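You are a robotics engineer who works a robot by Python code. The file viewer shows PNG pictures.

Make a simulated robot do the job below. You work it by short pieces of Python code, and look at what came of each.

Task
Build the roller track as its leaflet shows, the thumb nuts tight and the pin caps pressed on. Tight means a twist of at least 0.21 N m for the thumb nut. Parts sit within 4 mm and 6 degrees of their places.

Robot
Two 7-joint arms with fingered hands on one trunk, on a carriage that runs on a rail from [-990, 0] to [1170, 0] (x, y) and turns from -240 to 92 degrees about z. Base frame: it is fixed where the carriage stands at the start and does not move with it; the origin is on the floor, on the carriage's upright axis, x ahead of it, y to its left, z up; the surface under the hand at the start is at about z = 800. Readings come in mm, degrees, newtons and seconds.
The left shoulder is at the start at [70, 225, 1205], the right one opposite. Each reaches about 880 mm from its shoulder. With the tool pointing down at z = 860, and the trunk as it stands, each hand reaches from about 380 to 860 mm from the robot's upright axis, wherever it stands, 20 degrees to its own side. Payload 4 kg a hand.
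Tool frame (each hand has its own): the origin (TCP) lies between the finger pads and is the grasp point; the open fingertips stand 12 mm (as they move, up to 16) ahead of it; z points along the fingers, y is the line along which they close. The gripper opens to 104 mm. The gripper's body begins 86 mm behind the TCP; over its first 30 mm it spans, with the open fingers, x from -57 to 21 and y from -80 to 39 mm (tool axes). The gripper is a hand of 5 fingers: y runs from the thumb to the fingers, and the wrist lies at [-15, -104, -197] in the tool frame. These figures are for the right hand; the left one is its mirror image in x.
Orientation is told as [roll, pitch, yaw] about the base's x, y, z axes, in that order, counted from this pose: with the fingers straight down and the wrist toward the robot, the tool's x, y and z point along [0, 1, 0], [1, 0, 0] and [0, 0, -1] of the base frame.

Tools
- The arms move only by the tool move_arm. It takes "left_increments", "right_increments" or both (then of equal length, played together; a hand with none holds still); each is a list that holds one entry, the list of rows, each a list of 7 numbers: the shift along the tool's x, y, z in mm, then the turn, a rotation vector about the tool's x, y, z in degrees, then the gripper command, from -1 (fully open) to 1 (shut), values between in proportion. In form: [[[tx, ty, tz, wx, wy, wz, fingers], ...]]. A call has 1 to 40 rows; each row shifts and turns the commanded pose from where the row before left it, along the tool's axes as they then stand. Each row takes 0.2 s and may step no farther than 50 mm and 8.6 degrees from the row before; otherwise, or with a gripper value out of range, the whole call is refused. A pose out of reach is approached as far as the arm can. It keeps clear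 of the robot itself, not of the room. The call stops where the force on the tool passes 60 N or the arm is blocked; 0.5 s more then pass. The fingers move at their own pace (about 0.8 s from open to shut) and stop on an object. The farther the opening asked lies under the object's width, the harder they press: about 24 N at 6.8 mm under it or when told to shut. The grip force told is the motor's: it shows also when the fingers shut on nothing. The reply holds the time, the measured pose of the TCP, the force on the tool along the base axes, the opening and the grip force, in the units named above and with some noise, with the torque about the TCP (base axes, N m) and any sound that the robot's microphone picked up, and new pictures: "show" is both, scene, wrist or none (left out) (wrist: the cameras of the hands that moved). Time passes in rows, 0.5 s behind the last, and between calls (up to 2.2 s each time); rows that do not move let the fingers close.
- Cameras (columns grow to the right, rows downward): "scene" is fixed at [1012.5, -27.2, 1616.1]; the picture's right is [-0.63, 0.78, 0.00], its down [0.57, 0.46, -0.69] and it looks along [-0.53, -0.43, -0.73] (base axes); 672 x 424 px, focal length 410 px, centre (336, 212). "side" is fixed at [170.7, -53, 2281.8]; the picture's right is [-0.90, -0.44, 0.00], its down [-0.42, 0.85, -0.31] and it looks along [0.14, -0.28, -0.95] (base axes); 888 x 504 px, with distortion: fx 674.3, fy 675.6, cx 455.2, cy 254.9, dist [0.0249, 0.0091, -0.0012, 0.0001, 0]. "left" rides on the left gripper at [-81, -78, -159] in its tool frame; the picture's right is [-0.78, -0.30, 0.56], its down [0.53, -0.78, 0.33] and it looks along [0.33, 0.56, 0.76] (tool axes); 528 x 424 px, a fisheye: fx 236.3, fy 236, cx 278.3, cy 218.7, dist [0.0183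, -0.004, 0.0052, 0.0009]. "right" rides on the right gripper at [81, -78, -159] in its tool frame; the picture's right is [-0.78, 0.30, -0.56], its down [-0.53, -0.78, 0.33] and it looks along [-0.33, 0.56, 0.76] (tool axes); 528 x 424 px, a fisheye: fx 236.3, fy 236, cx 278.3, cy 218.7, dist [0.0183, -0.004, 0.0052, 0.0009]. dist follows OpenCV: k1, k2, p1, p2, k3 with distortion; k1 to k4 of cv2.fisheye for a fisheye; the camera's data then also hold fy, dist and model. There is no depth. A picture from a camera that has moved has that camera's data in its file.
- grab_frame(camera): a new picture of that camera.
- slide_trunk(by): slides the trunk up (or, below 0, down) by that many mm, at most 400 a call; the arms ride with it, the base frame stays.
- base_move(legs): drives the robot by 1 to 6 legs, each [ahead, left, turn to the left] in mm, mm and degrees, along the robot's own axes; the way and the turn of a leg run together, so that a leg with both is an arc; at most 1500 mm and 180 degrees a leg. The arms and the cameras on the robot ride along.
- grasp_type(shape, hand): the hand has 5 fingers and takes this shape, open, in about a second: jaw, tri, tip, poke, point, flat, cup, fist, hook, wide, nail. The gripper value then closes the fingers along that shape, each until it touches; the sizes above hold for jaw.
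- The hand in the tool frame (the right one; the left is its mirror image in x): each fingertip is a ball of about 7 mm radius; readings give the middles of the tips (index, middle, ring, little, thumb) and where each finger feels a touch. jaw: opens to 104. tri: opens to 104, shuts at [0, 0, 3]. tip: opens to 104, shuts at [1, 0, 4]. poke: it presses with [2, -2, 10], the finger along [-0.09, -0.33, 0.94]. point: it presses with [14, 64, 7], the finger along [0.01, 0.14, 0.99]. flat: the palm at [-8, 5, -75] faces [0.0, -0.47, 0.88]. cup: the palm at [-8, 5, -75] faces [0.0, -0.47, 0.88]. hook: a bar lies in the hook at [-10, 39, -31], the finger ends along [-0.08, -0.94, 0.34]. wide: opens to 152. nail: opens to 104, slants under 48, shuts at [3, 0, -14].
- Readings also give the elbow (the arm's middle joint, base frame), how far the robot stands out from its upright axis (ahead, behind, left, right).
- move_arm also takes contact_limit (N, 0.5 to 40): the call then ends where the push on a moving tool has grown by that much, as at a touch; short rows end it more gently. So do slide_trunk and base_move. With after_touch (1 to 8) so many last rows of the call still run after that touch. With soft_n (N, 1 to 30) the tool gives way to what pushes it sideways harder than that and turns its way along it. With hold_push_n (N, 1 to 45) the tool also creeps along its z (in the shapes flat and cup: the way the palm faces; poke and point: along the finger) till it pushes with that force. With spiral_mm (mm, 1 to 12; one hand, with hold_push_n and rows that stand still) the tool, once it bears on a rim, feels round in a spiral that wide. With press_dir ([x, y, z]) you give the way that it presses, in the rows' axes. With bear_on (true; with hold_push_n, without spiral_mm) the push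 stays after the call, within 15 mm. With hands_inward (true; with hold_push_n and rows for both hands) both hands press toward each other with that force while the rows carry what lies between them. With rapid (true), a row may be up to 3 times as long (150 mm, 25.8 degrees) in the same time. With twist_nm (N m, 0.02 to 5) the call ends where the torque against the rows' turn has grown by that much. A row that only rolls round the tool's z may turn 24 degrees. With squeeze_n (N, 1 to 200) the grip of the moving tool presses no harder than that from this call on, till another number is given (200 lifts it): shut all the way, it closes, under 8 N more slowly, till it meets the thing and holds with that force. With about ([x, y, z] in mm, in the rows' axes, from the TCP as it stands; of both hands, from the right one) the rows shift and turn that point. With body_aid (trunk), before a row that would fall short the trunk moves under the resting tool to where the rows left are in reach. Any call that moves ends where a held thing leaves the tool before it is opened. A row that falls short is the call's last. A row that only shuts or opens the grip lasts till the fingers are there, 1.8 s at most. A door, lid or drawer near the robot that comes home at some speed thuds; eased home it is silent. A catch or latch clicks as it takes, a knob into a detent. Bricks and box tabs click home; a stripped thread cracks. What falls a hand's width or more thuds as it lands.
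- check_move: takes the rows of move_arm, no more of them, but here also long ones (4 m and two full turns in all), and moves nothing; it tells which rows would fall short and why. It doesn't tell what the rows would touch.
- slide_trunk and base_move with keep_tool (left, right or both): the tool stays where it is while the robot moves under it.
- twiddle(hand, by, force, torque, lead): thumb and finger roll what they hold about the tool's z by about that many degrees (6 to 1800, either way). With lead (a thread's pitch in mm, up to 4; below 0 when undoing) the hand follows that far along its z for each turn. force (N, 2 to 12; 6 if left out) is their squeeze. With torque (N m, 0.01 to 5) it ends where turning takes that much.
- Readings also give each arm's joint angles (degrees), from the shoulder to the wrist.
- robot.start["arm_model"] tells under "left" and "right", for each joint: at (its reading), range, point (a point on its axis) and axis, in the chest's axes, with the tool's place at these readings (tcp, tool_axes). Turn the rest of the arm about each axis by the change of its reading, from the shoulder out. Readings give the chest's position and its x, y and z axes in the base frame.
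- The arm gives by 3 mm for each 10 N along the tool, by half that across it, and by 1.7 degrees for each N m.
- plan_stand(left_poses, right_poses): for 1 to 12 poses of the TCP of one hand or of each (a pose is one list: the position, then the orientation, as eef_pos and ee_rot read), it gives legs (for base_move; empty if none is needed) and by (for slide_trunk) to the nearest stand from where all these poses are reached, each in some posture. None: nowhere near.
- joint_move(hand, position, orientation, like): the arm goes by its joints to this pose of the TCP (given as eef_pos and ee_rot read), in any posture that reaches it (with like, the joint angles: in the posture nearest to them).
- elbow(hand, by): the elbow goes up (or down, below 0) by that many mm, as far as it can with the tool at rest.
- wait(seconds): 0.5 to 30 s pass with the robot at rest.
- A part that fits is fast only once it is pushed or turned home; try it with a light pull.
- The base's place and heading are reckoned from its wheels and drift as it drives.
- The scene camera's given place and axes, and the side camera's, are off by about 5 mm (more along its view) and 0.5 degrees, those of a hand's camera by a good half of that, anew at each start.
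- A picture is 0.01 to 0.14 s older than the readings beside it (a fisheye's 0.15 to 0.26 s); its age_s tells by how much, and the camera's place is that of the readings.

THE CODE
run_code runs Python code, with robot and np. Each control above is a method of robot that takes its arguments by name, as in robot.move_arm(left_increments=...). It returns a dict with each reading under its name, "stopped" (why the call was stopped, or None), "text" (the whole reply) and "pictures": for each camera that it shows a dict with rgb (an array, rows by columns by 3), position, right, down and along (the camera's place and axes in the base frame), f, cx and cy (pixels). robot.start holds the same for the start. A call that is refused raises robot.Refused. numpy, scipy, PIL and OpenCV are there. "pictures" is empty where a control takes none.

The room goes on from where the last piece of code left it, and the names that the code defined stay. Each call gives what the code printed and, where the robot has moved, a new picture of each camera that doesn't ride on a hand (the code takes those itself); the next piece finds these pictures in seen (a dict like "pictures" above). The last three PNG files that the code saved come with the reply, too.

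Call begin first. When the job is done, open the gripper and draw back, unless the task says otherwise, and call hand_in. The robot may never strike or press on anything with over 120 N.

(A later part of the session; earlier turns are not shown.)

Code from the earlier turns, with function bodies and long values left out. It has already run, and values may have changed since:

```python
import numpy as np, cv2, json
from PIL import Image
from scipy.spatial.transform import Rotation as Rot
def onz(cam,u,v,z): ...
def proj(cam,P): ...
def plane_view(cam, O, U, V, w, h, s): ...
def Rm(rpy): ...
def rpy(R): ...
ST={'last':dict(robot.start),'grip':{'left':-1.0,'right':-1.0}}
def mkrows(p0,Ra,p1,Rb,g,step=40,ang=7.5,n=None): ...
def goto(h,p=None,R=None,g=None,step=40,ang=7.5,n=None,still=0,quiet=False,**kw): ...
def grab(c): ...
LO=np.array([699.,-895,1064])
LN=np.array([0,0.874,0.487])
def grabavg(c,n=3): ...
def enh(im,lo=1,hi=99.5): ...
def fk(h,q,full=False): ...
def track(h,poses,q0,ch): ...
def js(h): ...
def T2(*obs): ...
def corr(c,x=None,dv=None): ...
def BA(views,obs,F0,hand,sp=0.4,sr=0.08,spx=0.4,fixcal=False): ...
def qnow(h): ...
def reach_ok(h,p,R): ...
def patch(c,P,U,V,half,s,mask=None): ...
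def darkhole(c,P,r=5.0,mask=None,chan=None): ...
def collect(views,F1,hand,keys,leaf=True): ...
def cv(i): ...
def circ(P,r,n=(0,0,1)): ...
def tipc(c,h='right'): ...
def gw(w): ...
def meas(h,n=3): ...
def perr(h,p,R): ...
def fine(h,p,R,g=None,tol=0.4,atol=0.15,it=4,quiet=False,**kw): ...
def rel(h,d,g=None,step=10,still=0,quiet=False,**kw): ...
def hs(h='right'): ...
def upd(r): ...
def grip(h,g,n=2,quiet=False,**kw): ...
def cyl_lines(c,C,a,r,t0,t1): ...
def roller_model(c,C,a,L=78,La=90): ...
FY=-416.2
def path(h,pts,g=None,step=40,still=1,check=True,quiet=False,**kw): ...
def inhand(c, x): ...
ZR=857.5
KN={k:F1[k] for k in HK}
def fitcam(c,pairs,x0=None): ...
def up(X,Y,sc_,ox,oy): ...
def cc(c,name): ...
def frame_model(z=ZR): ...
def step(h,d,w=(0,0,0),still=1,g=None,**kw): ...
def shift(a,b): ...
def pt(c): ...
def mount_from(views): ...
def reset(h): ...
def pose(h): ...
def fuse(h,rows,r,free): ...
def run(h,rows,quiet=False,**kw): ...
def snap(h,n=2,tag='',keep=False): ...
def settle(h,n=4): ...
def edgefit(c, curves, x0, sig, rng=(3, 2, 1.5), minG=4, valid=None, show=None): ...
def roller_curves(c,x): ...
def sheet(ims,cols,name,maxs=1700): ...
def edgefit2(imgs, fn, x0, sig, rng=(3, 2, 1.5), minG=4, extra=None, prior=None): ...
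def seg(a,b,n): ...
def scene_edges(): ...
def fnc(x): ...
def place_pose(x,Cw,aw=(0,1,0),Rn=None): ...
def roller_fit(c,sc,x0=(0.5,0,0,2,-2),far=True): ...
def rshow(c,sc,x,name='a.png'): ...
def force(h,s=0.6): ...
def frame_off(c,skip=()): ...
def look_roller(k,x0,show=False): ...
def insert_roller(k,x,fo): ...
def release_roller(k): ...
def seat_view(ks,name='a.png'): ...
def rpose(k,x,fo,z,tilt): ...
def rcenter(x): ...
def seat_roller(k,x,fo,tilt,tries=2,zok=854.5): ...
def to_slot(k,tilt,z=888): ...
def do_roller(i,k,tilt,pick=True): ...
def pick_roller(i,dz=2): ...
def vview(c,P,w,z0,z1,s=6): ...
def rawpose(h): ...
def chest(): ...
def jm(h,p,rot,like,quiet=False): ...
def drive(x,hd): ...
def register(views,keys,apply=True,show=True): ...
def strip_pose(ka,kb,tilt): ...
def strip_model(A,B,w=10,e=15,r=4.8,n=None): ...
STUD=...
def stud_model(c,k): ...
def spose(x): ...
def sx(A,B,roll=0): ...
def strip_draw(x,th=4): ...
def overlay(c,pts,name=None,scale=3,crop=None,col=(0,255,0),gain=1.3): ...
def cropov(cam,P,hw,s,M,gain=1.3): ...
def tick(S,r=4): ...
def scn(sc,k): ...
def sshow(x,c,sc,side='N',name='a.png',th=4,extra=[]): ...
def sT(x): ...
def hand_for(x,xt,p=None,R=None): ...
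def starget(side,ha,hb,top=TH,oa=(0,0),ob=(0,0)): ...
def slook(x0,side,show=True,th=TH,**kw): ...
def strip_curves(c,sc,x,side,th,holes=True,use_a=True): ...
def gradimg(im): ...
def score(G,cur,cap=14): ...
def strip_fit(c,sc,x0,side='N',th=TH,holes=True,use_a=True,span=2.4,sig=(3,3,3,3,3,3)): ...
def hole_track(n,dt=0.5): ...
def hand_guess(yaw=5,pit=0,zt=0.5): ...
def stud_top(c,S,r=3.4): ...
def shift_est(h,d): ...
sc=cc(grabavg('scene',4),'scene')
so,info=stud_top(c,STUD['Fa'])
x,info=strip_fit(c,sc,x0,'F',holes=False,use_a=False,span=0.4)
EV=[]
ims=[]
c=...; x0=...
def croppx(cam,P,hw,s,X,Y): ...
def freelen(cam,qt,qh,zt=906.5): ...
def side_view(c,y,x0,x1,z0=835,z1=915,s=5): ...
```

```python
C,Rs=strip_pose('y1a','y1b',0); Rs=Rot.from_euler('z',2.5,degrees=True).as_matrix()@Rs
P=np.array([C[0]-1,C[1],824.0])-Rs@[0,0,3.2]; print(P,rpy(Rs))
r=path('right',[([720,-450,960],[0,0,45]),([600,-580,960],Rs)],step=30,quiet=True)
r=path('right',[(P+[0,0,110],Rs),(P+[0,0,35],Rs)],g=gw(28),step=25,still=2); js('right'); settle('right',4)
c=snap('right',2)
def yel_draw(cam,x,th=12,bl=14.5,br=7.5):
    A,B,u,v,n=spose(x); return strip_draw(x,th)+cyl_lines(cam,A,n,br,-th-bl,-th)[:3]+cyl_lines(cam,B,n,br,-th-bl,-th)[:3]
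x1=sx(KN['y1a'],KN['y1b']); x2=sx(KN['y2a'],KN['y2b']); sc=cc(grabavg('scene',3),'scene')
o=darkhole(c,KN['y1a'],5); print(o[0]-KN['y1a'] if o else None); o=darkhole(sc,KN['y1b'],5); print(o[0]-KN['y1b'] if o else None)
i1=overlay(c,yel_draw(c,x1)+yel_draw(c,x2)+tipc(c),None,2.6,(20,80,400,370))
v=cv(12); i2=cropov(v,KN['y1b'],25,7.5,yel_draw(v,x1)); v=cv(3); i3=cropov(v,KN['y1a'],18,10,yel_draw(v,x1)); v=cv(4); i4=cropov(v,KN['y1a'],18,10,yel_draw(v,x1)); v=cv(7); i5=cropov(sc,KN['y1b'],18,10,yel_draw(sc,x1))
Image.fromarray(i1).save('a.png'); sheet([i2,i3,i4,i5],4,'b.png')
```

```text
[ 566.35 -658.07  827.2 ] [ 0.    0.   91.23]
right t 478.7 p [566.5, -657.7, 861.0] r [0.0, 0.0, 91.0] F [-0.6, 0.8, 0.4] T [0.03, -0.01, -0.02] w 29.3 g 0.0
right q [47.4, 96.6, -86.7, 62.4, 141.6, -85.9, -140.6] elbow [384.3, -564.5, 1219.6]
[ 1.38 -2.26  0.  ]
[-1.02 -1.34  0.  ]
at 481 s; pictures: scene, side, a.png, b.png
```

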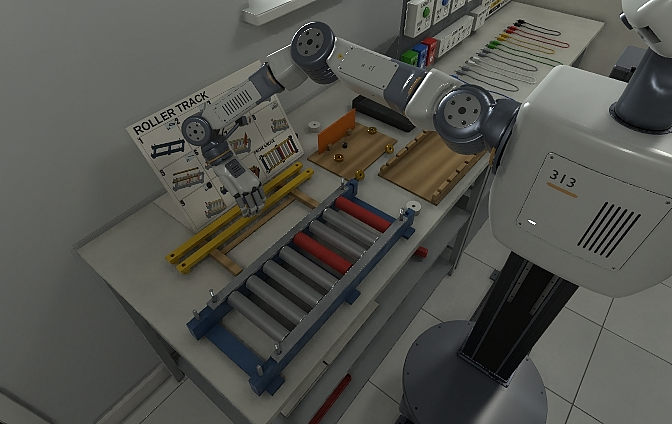

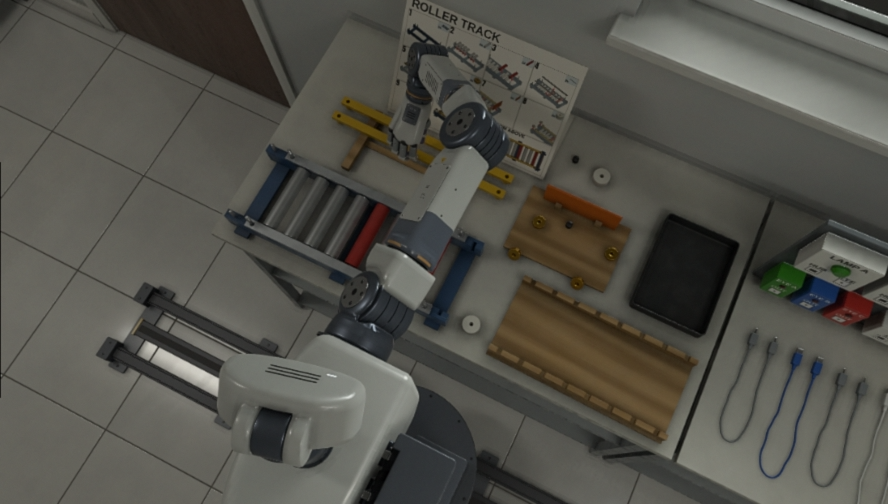

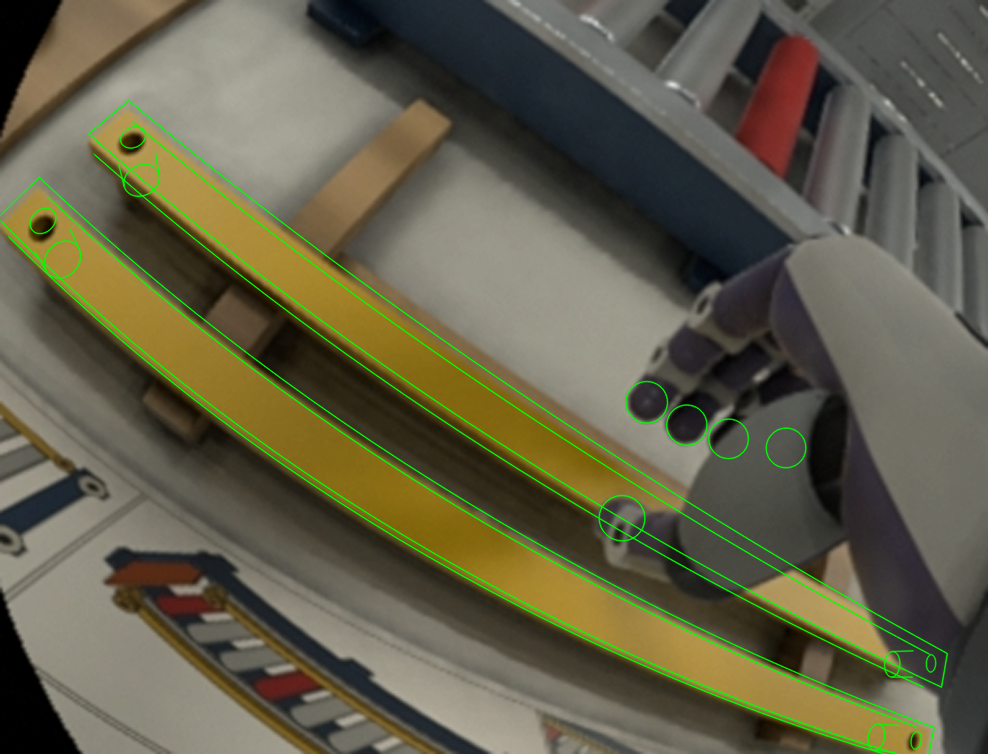

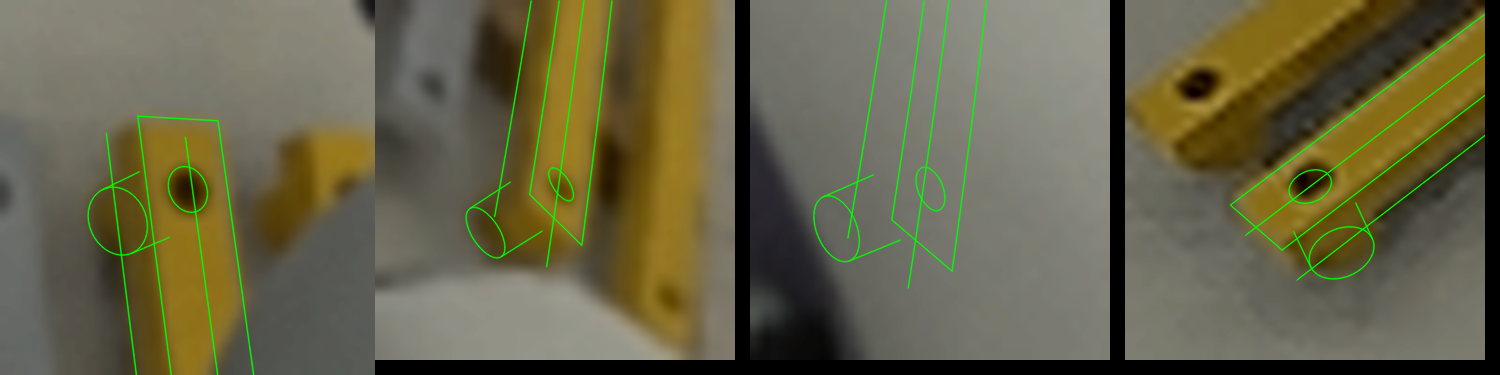

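```python
P=P+[0.5,-1.5,0.5]
r=goto('right',P+[0,0,20],Rs,quiet=True); r=goto('right',P,Rs,step=3,contact_limit=3); hs()
if not r.get('stopped'):
    grip('right',1.0,3); hs()
    rel('right',[0,0,10],step=2,still=1); hs()
    p0,R_=pose('right')
    r=path('right',[(p0+[0,3,20],Rm([0,0,93])),([572,-640,965],Rm([0,0,95]))],step=12,still=0,quiet=True)
    r=path('right',[([594,-326,965],Rm([0,0,95]))],step=20,still=3); hs(); js('right'); settle('right',4)
    c=snap('right',3); sc=cc(grabavg('scene',4),'scene')
    x,info=strip_fit(c,sc,hand_guess(zt=-1),'N',th=10,span=3.6,sig=(3,3,3,3,3,8)); print(x,info)
    sshow(x,c,sc,'N',th=10,extra=yel_draw(c,x,10,12)[-6:-3]+yel_draw(sc,x,10,12)[-3:])
    i1=overlay(c,[],None,5,(30,70,190,210)); i2=overlay(sc,[],None,8,(240,290,330,378)); sheet([i1,i2],2,'b.png')
```

```text
right t 483.3 p [568.1, -659.7, 828.2] r [0.0, 0.0, 91.0] F [0.4, 0.5, 0.3] T [-0.02, 0.0, -0.02] w 29.2 g 0.1
  tips [[5.5, 19.7, 4.6], [-11.7, 20.6, 4.5], [-26.8, 22.2, -0.2], [-43.1, 24.0, -12.6], [0.4, -21.6, 2.5]] touch [None, None, None, None, [0.0, -33.2, -1.7]]
right t 484.9 p [568.1, -659.8, 828.2] r [0.0, 0.0, 91.0] F [0.3, -0.5, -0.9] T [-0.02, -0.01, 0.01] w 13.1 g 24.5
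  tips [[5.6, 14.1, 4.1], [-11.9, 13.8, 3.3], [-27.7, 11.2, 0.1], [-43.2, 9.6, -11.7], [1.1, -15.2, 2.8]] touch [[6.4, 10.0, 4.1], [-9.8, 7.3, 4.2], [-27.3, 5.4, 0.7], None, [1.3, -10.8, 2.3]]
right t 486.3 p [569.6, -657.3, 838.0] r [0.0, 0.0, 91.0] F [-0.1, 0.5, -1.1] T [-0.02, 0.02, 0.02] w 12.1 g 24.0
  tips [[6.1, 14.0, 3.8], [-10.7, 12.8, 4.3], [-27.5, 10.8, 0.3], [-42.8, 9.1, -11.5], [2.0, -14.9, 2.9]] touch [[7.6, 10.3, 4.2], [-10.6, 8.3, 3.9], [-27.2, 5.9, 0.1], None, [0.9, -10.6, 2.2]]
right t 492.9 p [598.5, -326.9, 963.3] r [0.5, -0.2, 94.9] F [0.2, 0.3, -2.3] T [0.01, 0.03, -0.02] w 12.4 g 24.2
  tips [[5.4, 14.0, 3.7], [-10.7, 12.3, 4.4], [-27.1, 10.9, 0.4], [-42.8, 9.1, -11.5], [0.9, -15.6, 3.5]] touch [[5.6, 10.4, 3.4], [-9.5, 7.4, 3.7], [-26.2, 5.3, 0.0], None, [0.2, -11.6, 2.8]]
right q [51.5, 105.9, -66.7, 131.8, 126.8, -62.7, -81.8] elbow [342.4, -559.5, 1255.3]
[ 596.43 -328.59  965.36   -3.23   -0.34   -0.14] {'n': [(107, 108), (57, 60)], 'med': 0.15, 'score': 2318}
A-stud [ 2.77  9.72 60.15] B-stud [  2.08 -14.49  57.58] ypr [-3.23 -0.34 -0.14]
at 495 s; pictures: scene, side, a.png, b.png
```

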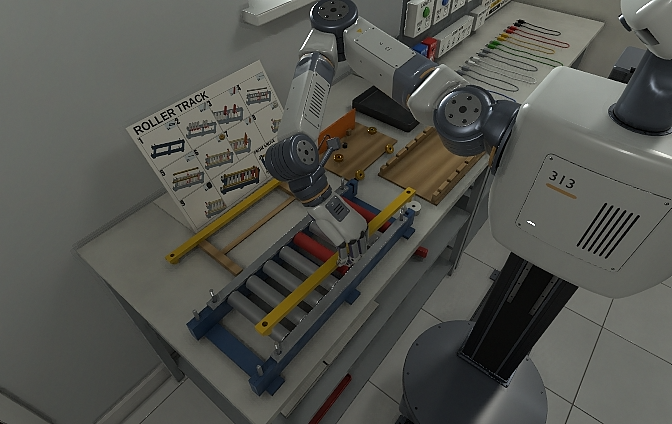

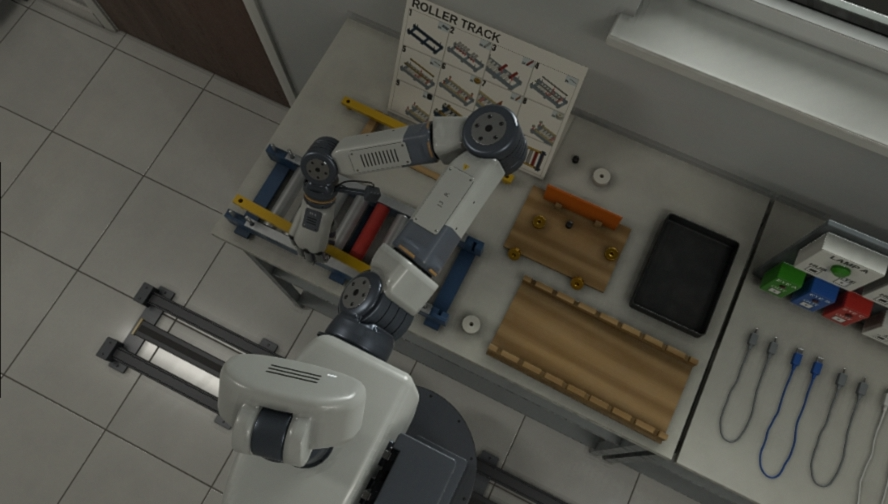

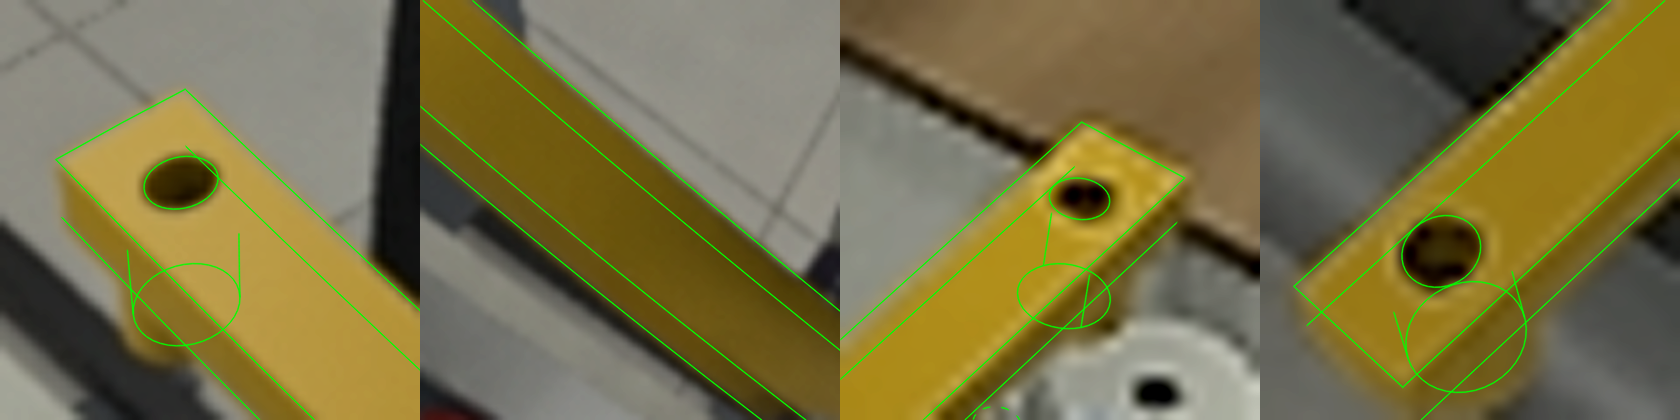

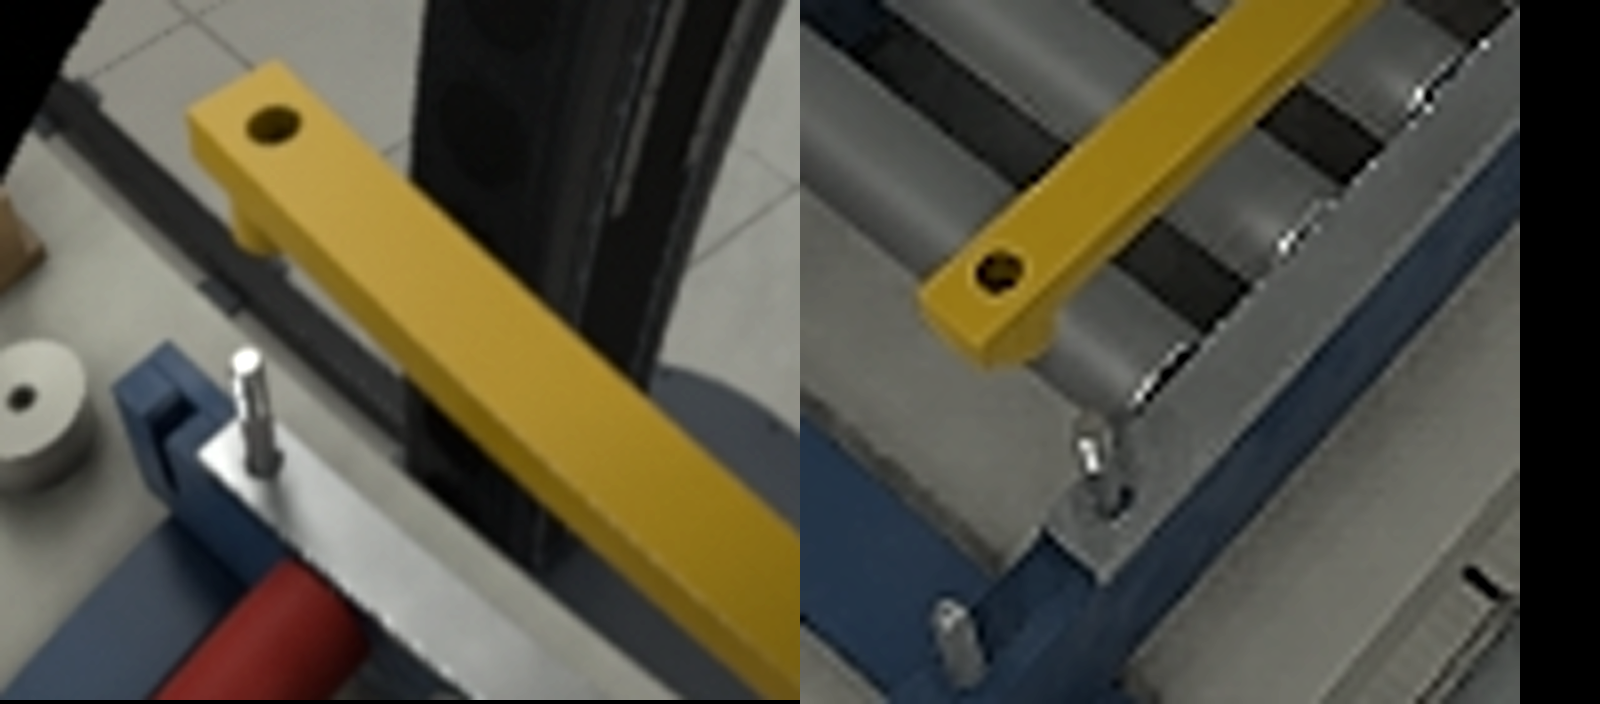

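```python
def bar_samples(x,side,n,th,**kw):
    X=[]
    for i in range(n):
        upd(robot.wait(seconds=1.4)); c=snap('right',1); sc=cc(grabavg('scene',2),'scene')
        x,info=strip_fit(c,sc,x,side,th=th,**kw); X.append(x); print('  ',x,info['score'])
    return np.array(X),c,sc
X,c,sc=bar_samples(x,'N',5,12,sig=(3,3,3,3,3,8))
so,info=stud_top(c,STUD['Na']); print('stud off',so,info)
xm=X.mean(0); xt=starget('N',6,6,top=26,oa=so,ob=so); p,R=hand_for(xm,xt); print(p,rpy(R))
goto('right',p,R,step=4,ang=1,still=1,contact_limit=2.5)
X,c,sc=bar_samples(xt,'N',3,12)
sshow(X[-1],c,sc,'N',th=12,extra=yel_draw(c,X[-1],12,14,8)[-6:-3]+yel_draw(sc,X[-1],12,14,8)[-3:]); print(xt)
```

```text
[ 595.71 -328.27  964.92   -3.31   -0.24    1.79] 2286
   [ 596.94 -328.55  965.39   -2.44   -0.51    1.47] 2323
   [ 596.94 -328.55  965.4    -2.44   -0.52    1.3 ] 2332
   [ 596.95 -328.56  965.35   -2.45   -0.53    1.38] 2327
   [ 597.34 -328.49  965.33   -1.33   -0.65    1.32] 2331
stud off [-0.72 -0.14] {'n': [(31, 40)], 'med': 0.28, 'sd': array([0.24, 0.15])}
[ 591.68 -324.31  937.53] [ 0.03  1.34 97.44]
right t 503.9 p [593.8, -325.0, 938.1] r [-0.1, 1.6, 97.2] F [-0.5, 0.8, -0.3] T [0.02, 0.0, 0.03] w 12.3 g 24.3
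   [ 593.41 -326.83  939.01    1.14    0.03    0.87] 2321
   [ 593.38 -326.81  939.07    0.96    0.08    0.53] 2311
   [ 593.36 -326.79  939.08    0.97    0.08    0.41] 2319
A-stud [-0.6  -4.22 32.26] B-stud [-0.67  3.05 32.9 ] ypr [0.97 0.08 0.41]
[ 593.28 -326.34  938.5     0.      0.      0.  ]
at 508 s; pictures: scene, side, a.png
```

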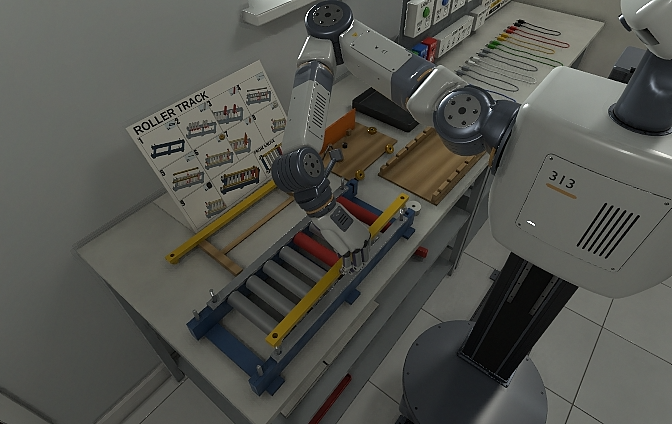

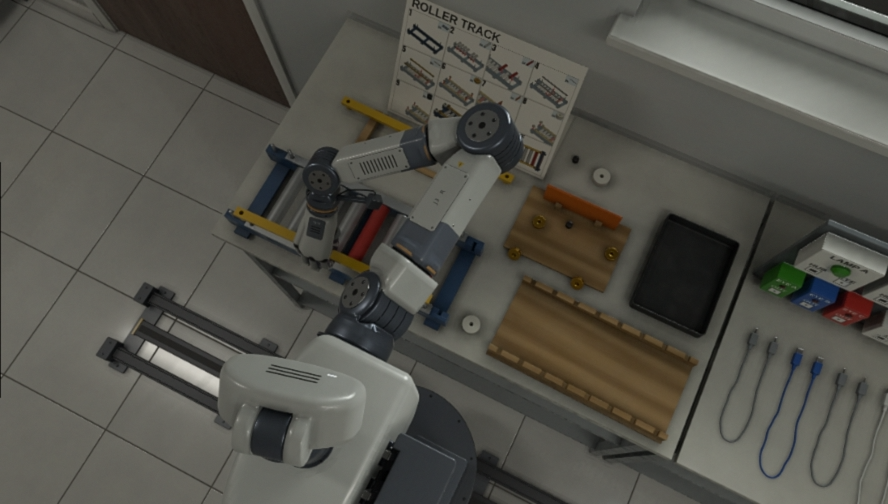

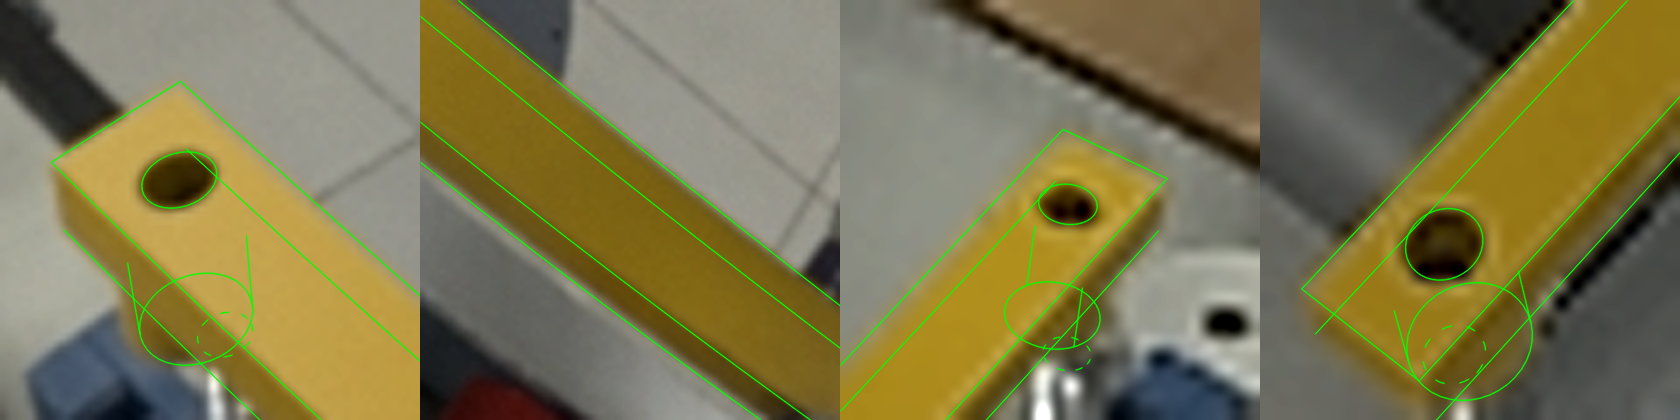

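```python
def bar_down(x,side,so,top,h=2.5,depth=13):
    xt=starget(side,h,h,top=top,oa=so,ob=so); xm=x.copy(); xm[5]*=0.5
    p,R=hand_for(xm,xt); p0,R0_=pose('right'); g=ST['grip']['right']
    rows=mkrows(p0,R0_,p,R,g,3,1)+[[0,0,0,0,0,0,g]]+mkrows(p,R,p+[0,0,-depth],R,g,2)
    r=run('right',rows,contact_limit=4); xt[2]+=pose('right')[0][2]-p[2]
    return r,xt
r,xe=bar_down(X[-1],'N',so,26)
def ylook(xe,side,**kw):
    c=snap('right',2); sc=cc(grabavg('scene',3),'scene'); x,info=strip_fit(c,sc,xe,side,th=12,**kw); print(info)
    sshow(x,c,sc,side,th=12,extra=yel_draw(c,x,12,14,8.5)[-6:-3]+yel_draw(sc,x,12,14,8.5)[-3:]+stud_model(c,side+'a')[:2]); return x,c,sc
x,c,sc=ylook(xe,'N')
```

```text
right t 510.6 p [592.7, -323.3, 919.5] r [-0.2, 1.6, 96.5] F [1.1, -0.5, -1.6] T [-0.03, 0.02, 0.01] w 12.3 g 23.8
{'n': [(107, 108), (56, 60)], 'med': 0.12, 'score': 2296}
A-stud [-2.33  1.38 12.91] B-stud [-2.33  0.54 14.58] ypr [-0.11  0.22  0.71]
at 511 s; pictures: scene, side, a.png
```

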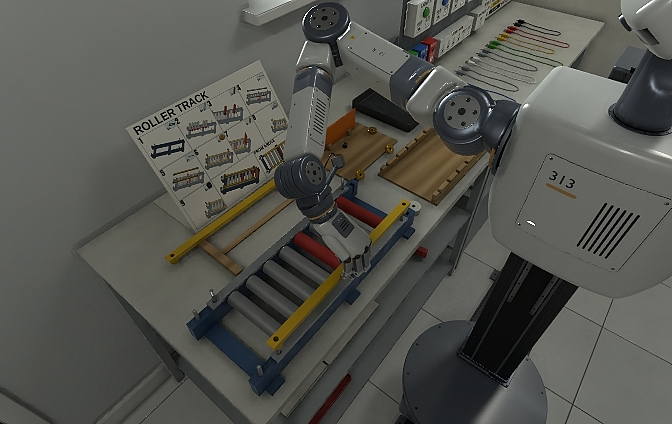

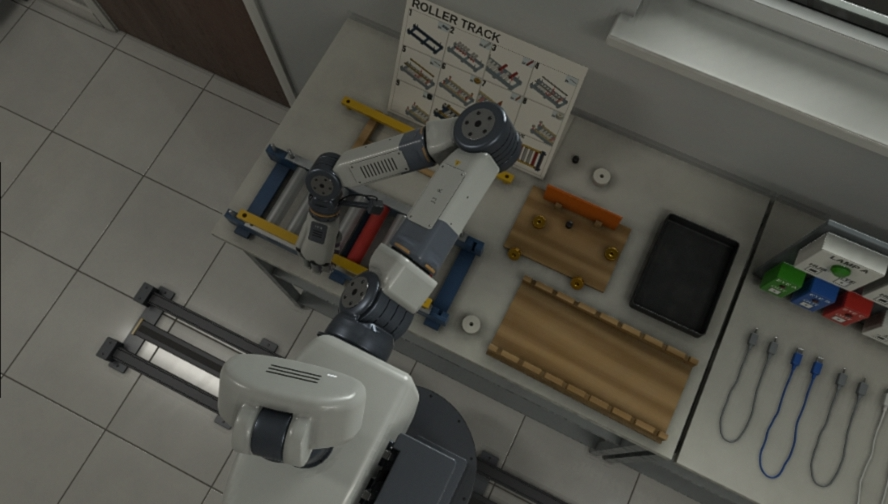

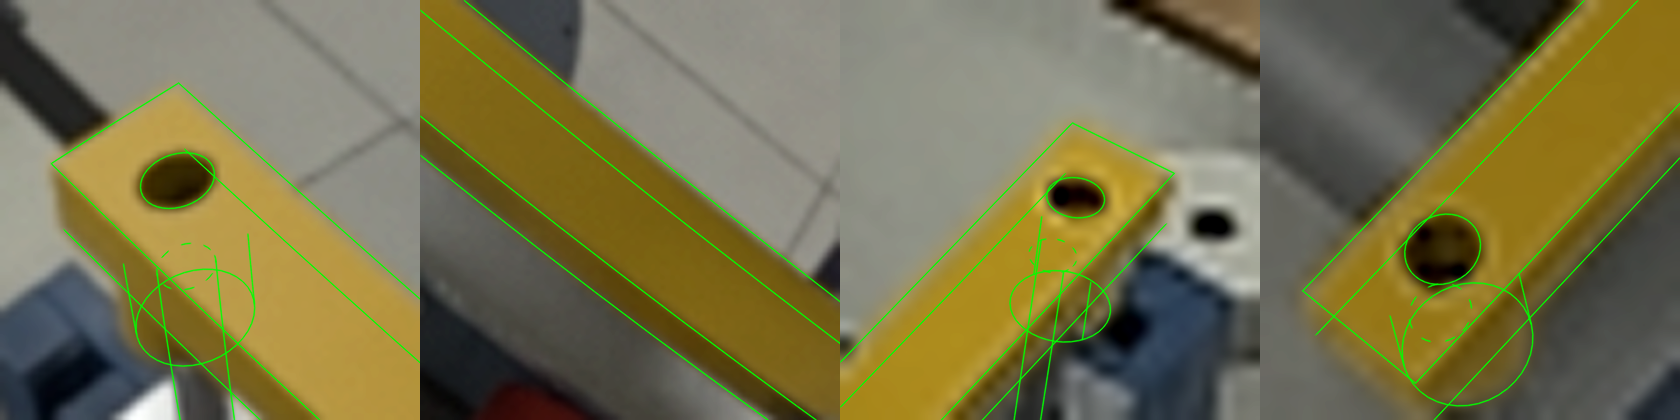

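```python
z0=pose('right')[0][2]
r=rel('right',[0.3,0,-36],step=2.5,contact_limit=5); hs()
xe=x.copy(); xe[2]+=pose('right')[0][2]-z0
x,c,sc=ylook(xe,'N',holes=False,span=0.8)
```

```text
right t 514.1 p [593.9, -323.2, 889.7] r [-0.2, 1.6, 96.5] F [0.1, 0.4, -0.4] T [0.02, 0.03, -0.01] w 12.3 g 23.9
  STOPPED: stopped in row 15 (right hand): the force on the tool changed by as much as was asked; the commanded pose now lies on the row's line, as far along as the tool got
  tips [[4.5, 13.1, 3.1], [-10.7, 12.3, 4.4], [-28.2, 10.3, -0.9], [-42.8, 9.1, -11.5], [0.4, -16.7, 3.4]] touch [[5.4, 8.6, 3.9], [-10.7, 8.3, 4.2], [-27.7, 6.3, 0.3], None, [-1.3, -12.2, 3.1]]
{'n': [(83, 88), (45, 47)], 'med': 0.13, 'score': 1788}
A-stud [ -1.39   0.83 -17.49] B-stud [ -1.4    1.01 -14.4 ] ypr [ 0.02  0.41 -0.09]
at 514 s; pictures: scene, side, a.png
```

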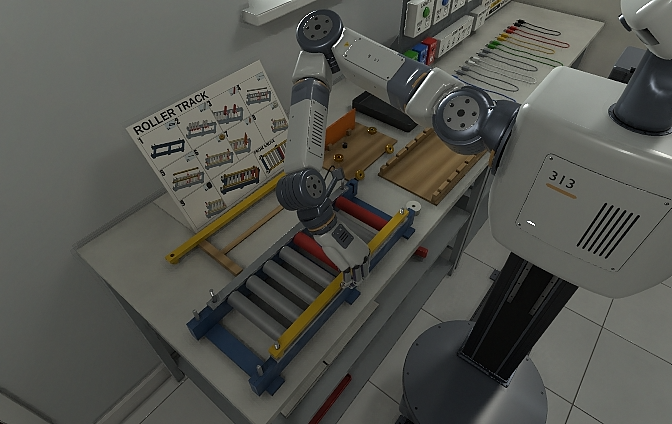

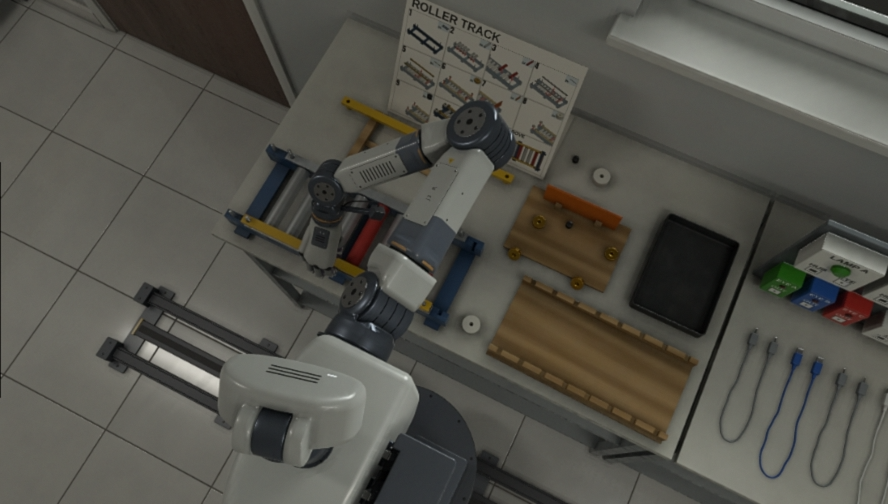

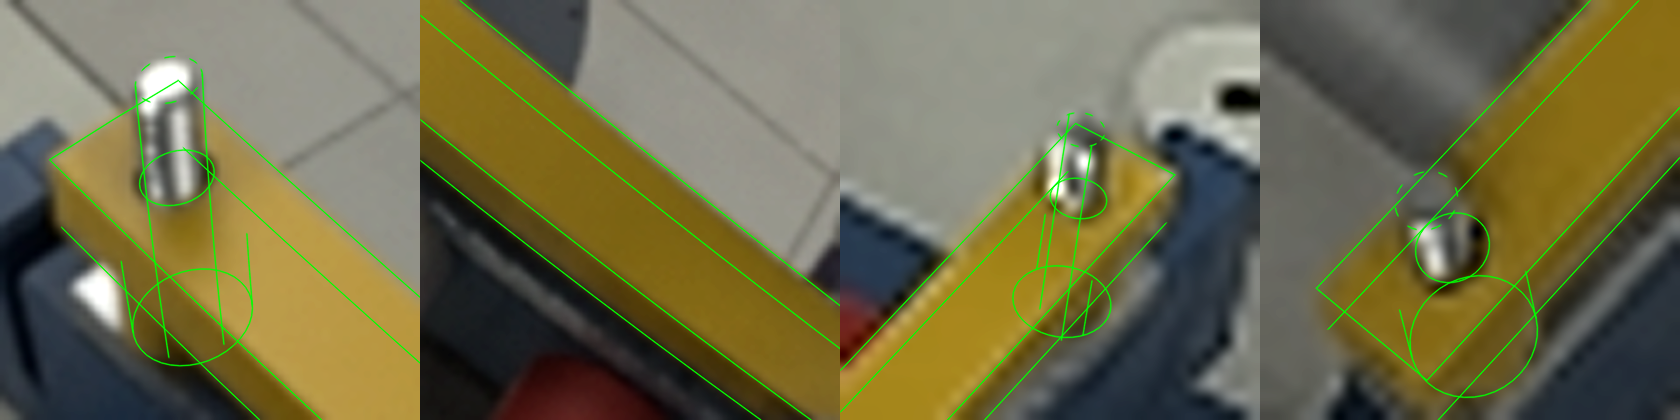

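```python
grip('right',gw(30),3); hs(); rel('right',[0,0,25],step=5,quiet=True); rel('right',[0,0,50],step=25,quiet=True)
C,Rs=strip_pose('y2a','y2b',8); Rs=Rot.from_euler('z',3,degrees=True).as_matrix()@Rs
P=np.array([C[0]-1,C[1],823.5])-Rs@[0,0,3.2]; print(P,rpy(Rs))
r=path('right',[([575,-600,965],Rs),(P+[0,25,95],Rs),(P+[0,0,35],Rs)],g=gw(30),step=25,still=2); js('right'); settle('right',4)
cp,cR=chest(); _,_,ps,_=fk('right',qnow('right'),True); W=cp+ps@cR.T; print('wrist',W[5],'clear',(W[4:]-LO)@LN)
c=snap('right',2); o=darkhole(c,KN['y2a'],5); print(o[0]-KN['y2a'] if o else None)
_=overlay(c,strip_draw(x2,12)+tipc(c),'a.png',2.4,(20,80,400,400))
```

```text
right t 515.5 p [594.0, -323.2, 889.5] r [-0.2, 1.6, 96.5] F [-0.5, -0.9, 0.0] T [-0.01, 0.03, 0.0] w 30.0 g 0.1
  tips [[6.1, 21.5, 3.0], [-11.4, 22.7, 4.0], [-27.3, 23.6, 1.3], [-43.2, 24.5, -12.1], [-0.5, -22.8, 3.2]] touch None
[ 565.26 -701.27  826.67] [ 0.    8.   91.77]
right t 522.2 p [563.5, -700.3, 863.1] r [0.4, 7.9, 91.6] F [-0.4, -0.6, 0.6] T [-0.03, 0.04, 0.02] w 30.0 g 0.1
right q [47.9, 96.1, -84.7, 58.5, 134.9, -84.0, -141.1] elbow [389.6, -564.7, 1214.6]
wrist [ 580.15 -777.39 1072.83] clear [272.44 107.09 107.08]
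[ 1.73 -1.71  0.  ]
at 524 s; pictures: scene, side, a.png
```

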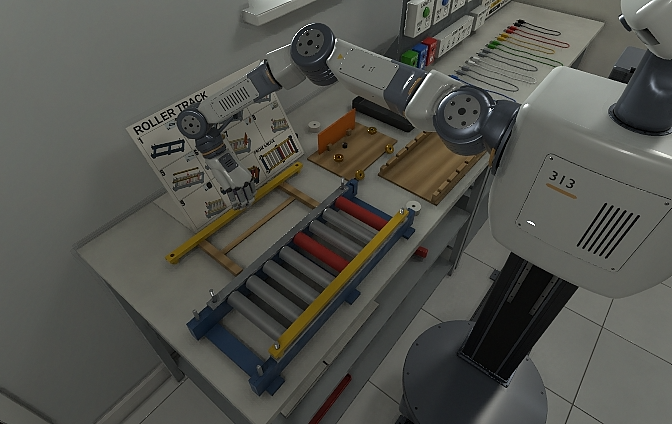

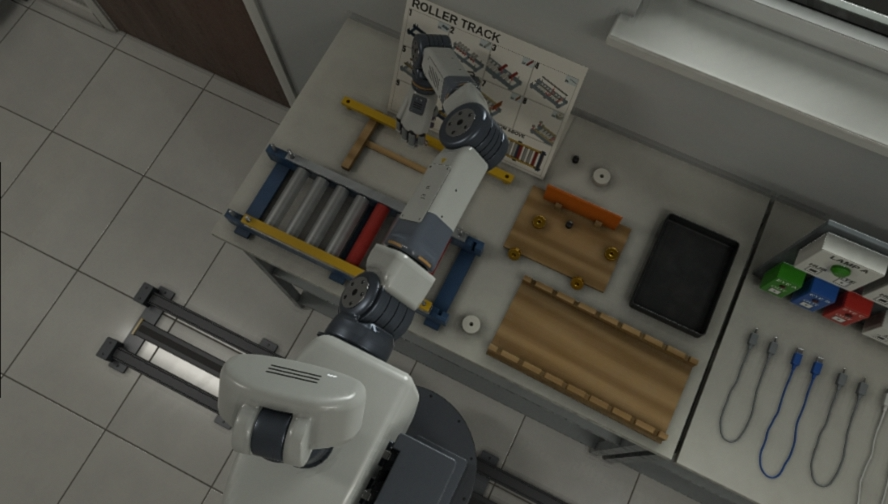

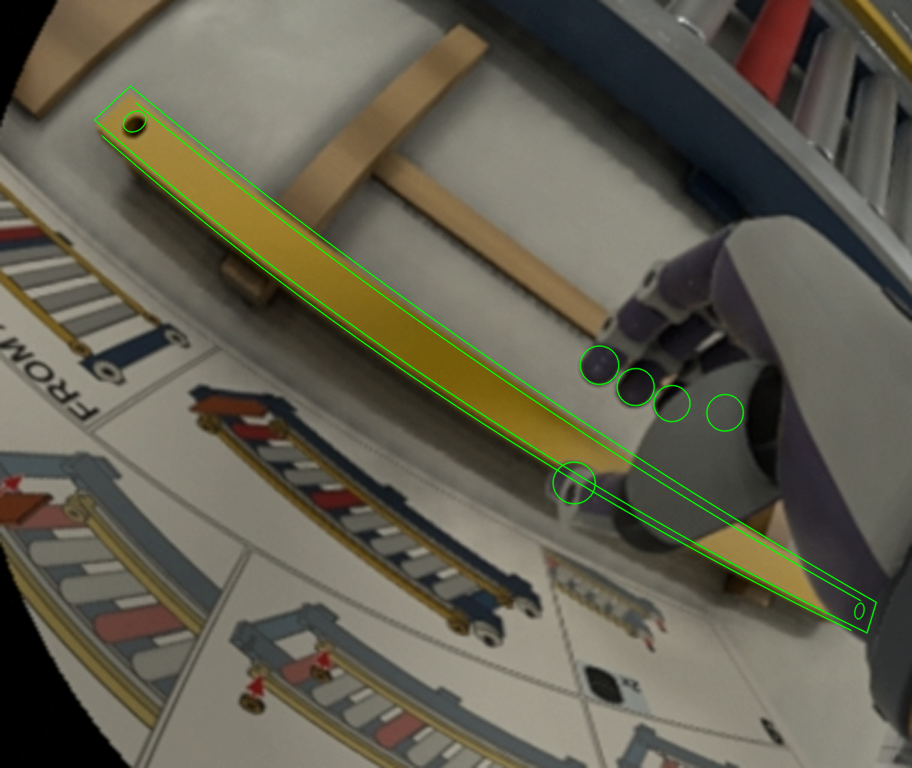

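```python
Rs=Rot.from_euler('z',2,degrees=True).as_matrix()@Rs
P=P+[0.5,-1.2,0.3]
r=goto('right',P+[0,0,20],Rs,quiet=True); r=goto('right',P,Rs,step=3,contact_limit=3); hs()
if not r.get('stopped'):
    grip('right',1.0,3); hs()
    rel('right',[0,1,10],step=2,still=1); hs()
    p0,R_=pose('right')
    r=path('right',[(p0+[0,8,20],Rm([0,8,95])),([572,-640,965],Rm([0,6,96]))],step=12,still=0,quiet=True)
    r=path('right',[([594,-506,965],Rm([0,4,96.5]))],step=20,still=3); hs(); js('right'); settle('right',4)
    c=snap('right',2); sc=cc(grabavg('scene',3),'scene')
    x,info=strip_fit(c,sc,hand_guess(yaw=7,zt=-1),'F',th=12,span=3.6,sig=(3,3,3,3,3,8),use_a=False); print(x,info)
    X,c,sc=bar_samples(x,'F',4,12,sig=(3,3,3,3,3,8),use_a=False)
    sshow(X[-1],c,sc,'F',th=12,extra=yel_draw(c,X[-1],12,14,8.5)[-6:-3]+yel_draw(sc,X[-1],12,14,8.5)[-3:])
    so,info=stud_top(c,STUD['Fa']); print('stud off',so,info)
```

```text
right t 526.7 p [567.4, -702.6, 828.2] r [0.0, 8.3, 93.4] F [-0.6, -0.4, -0.1] T [0.01, -0.01, 0.02] w 30.0 g 0.0
  tips [[6.1, 21.5, 3.0], [-11.4, 22.7, 4.0], [-27.3, 23.6, 1.3], [-43.2, 24.5, -12.1], [-0.5, -22.8, 3.2]] touch None
right t 528.5 p [567.1, -702.6, 828.6] r [0.0, 8.3, 93.4] F [0.4, 0.4, 1.8] T [0.0, 0.04, -0.03] w 13.6 g 24.3
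  tips [[6.1, 16.5, 3.9], [-10.8, 15.1, 4.6], [-27.3, 11.7, 1.1], [-42.5, 11.9, -13.1], [1.9, -12.9, 1.5]] touch [[7.0, 13.2, 5.5], [-10.0, 10.2, 3.7], [-26.2, 7.2, 0.9], None, [1.0, -9.1, 1.9]]
right t 530.0 p [566.7, -702.9, 837.5] r [0.0, 8.3, 93.4] F [0.8, 0.0, -1.4] T [-0.02, 0.01, 0.03] w 13.6 g 24.3
  tips [[6.1, 16.5, 3.9], [-10.8, 15.1, 4.6], [-27.5, 11.7, 0.3], [-42.5, 11.9, -13.1], [1.9, -12.8, 1.7]] touch [[7.0, 13.3, 4.7], [-10.1, 9.6, 5.0], [-26.9, 6.8, 0.6], None, [0.9, -9.5, 2.5]]
right t 535.0 p [595.2, -506.9, 965.2] r [0.0, 4.0, 96.5] F [-0.5, 1.0, -1.6] T [-0.02, 0.03, 0.01] w 13.0 g 24.0
  tips [[5.5, 15.6, 3.4], [-10.6, 14.4, 3.4], [-27.3, 11.2, 0.0], [-42.5, 11.9, -13.1], [0.5, -14.0, 3.4]] touch [[5.5, 12.2, 3.8], [-10.9, 8.6, 4.2], [-26.8, 7.8, 1.1], None, [-0.7, -9.3, 2.0]]
right q [52.2, 111.3, -70.1, 105.5, 131.5, -80.4, -109.6] elbow [320.4, -548.6, 1270.2]
[ 593.75 -506.07  965.03   -2.18    1.37    0.42] {'n': [(106, 108), (40, 44)], 'med': 0.13, 'score': 2033}
   [ 594.04 -506.97  966.72   -1.4     1.71    0.52] 1993
   [ 594.14 -506.97  966.44   -1.48    2.13    0.58] 2004
   [ 594.05 -506.97  966.36   -1.23    1.99    0.63] 1997
   [ 594.07 -506.97  966.36   -1.23    1.99    0.56] 1995
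A-stud [ 0.25  3.83 52.42] B-stud [-0.11 -5.36 67.31] ypr [-1.23  1.99  0.56]
stud off [-0.58 -0.18] {'n': [(37, 40)], 'med': 0.46, 'sd': array([0.18, 0.16])}
at 543 s; pictures: scene, side, a.png
```

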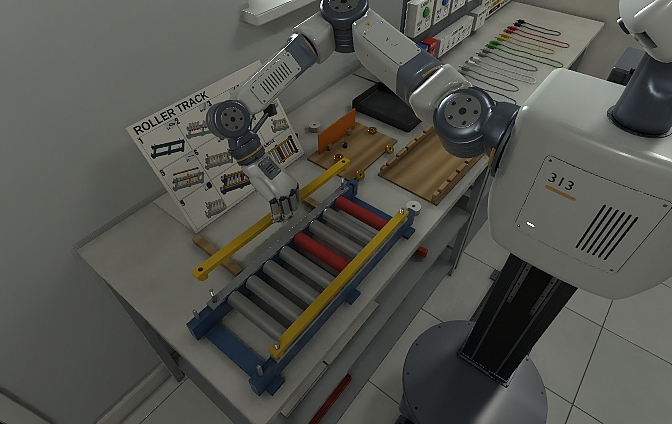

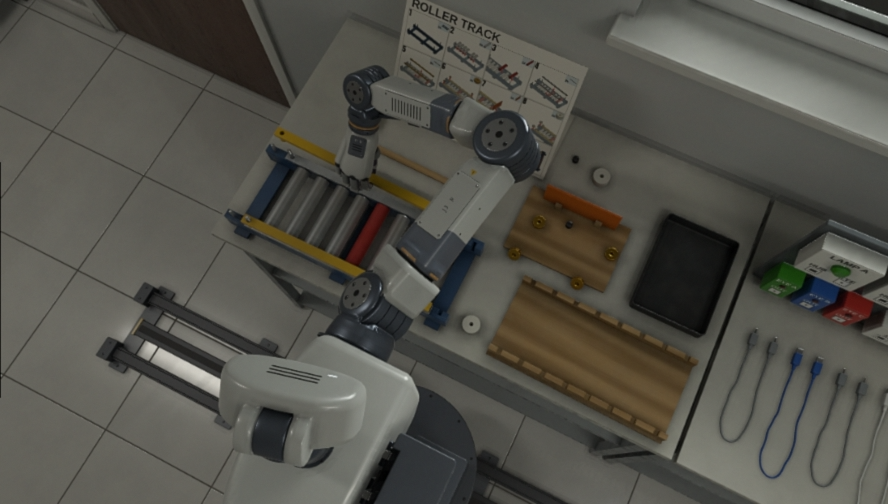

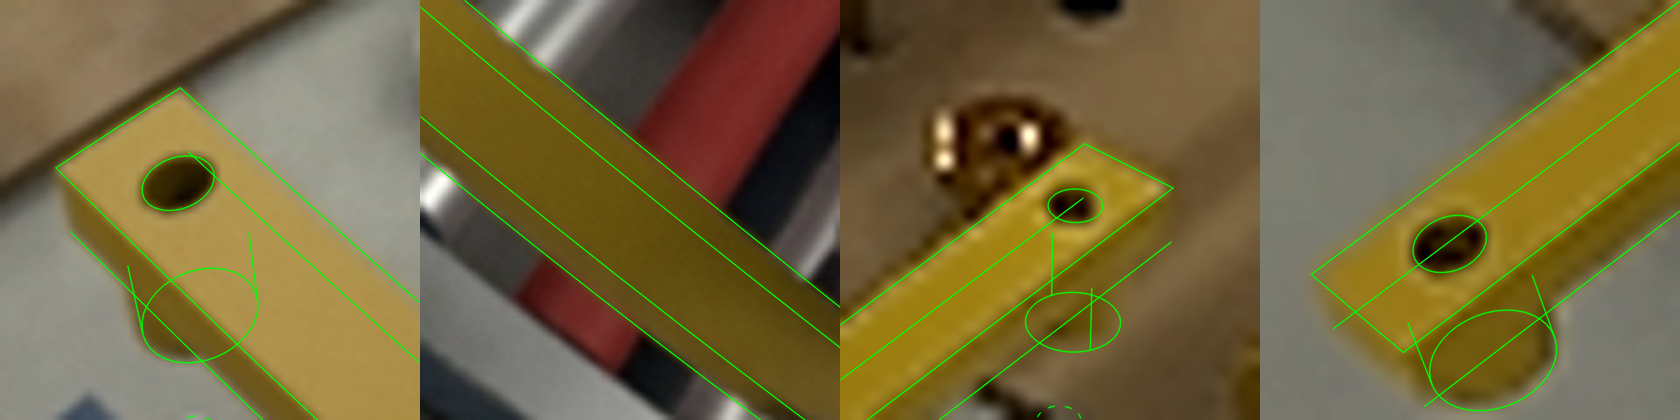

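```python
xm=X.mean(0); xt=starget('F',6,6,top=26,oa=so,ob=so); p,R=hand_for(xm,xt); print(p,rpy(R))
goto('right',p,R,step=4,ang=1,still=1,contact_limit=2.5)
X,c,sc=bar_samples(xt,'F',3,12,use_a=False); print(xt)
if abs(X[-1][3])<2.2 and abs(X[-1][4])<1.5:
    r,xe=bar_down(X[-1],'F',so,26); x,c,sc=ylook(xe,'F',use_a=False)
```

```text
[ 593.02 -506.63  937.  ] [ 2.02  4.3  98.05]
right t 544.9 p [594.9, -505.5, 937.6] r [1.8, 4.4, 97.7] F [-0.3, 0.2, -1.4] T [-0.02, 0.01, 0.02] w 13.0 g 23.7
   [ 593.58 -505.88  938.24    1.32   -1.06   -0.81] 2011
   [ 593.63 -506.79  939.16    2.74   -1.25    0.45] 2036
   [ 593.15 -506.98  939.04    1.53   -0.97   -0.1 ] 2029
[ 593.42 -506.38  938.5     0.      0.      0.  ]
right t 551.6 p [595.4, -506.3, 919.7] r [1.1, 4.4, 96.4] F [-0.3, 0.2, -1.7] T [-0.02, 0.02, -0.01] w 12.6 g 23.6
{'n': [(107, 108), (39, 44)], 'med': 0.13, 'score': 1987}
A-stud [-0.68  0.11 15.14] B-stud [-0.68  0.45 14.53] ypr [ 0.05 -0.08  0.04]
at 552 s; pictures: scene, side, a.png
```

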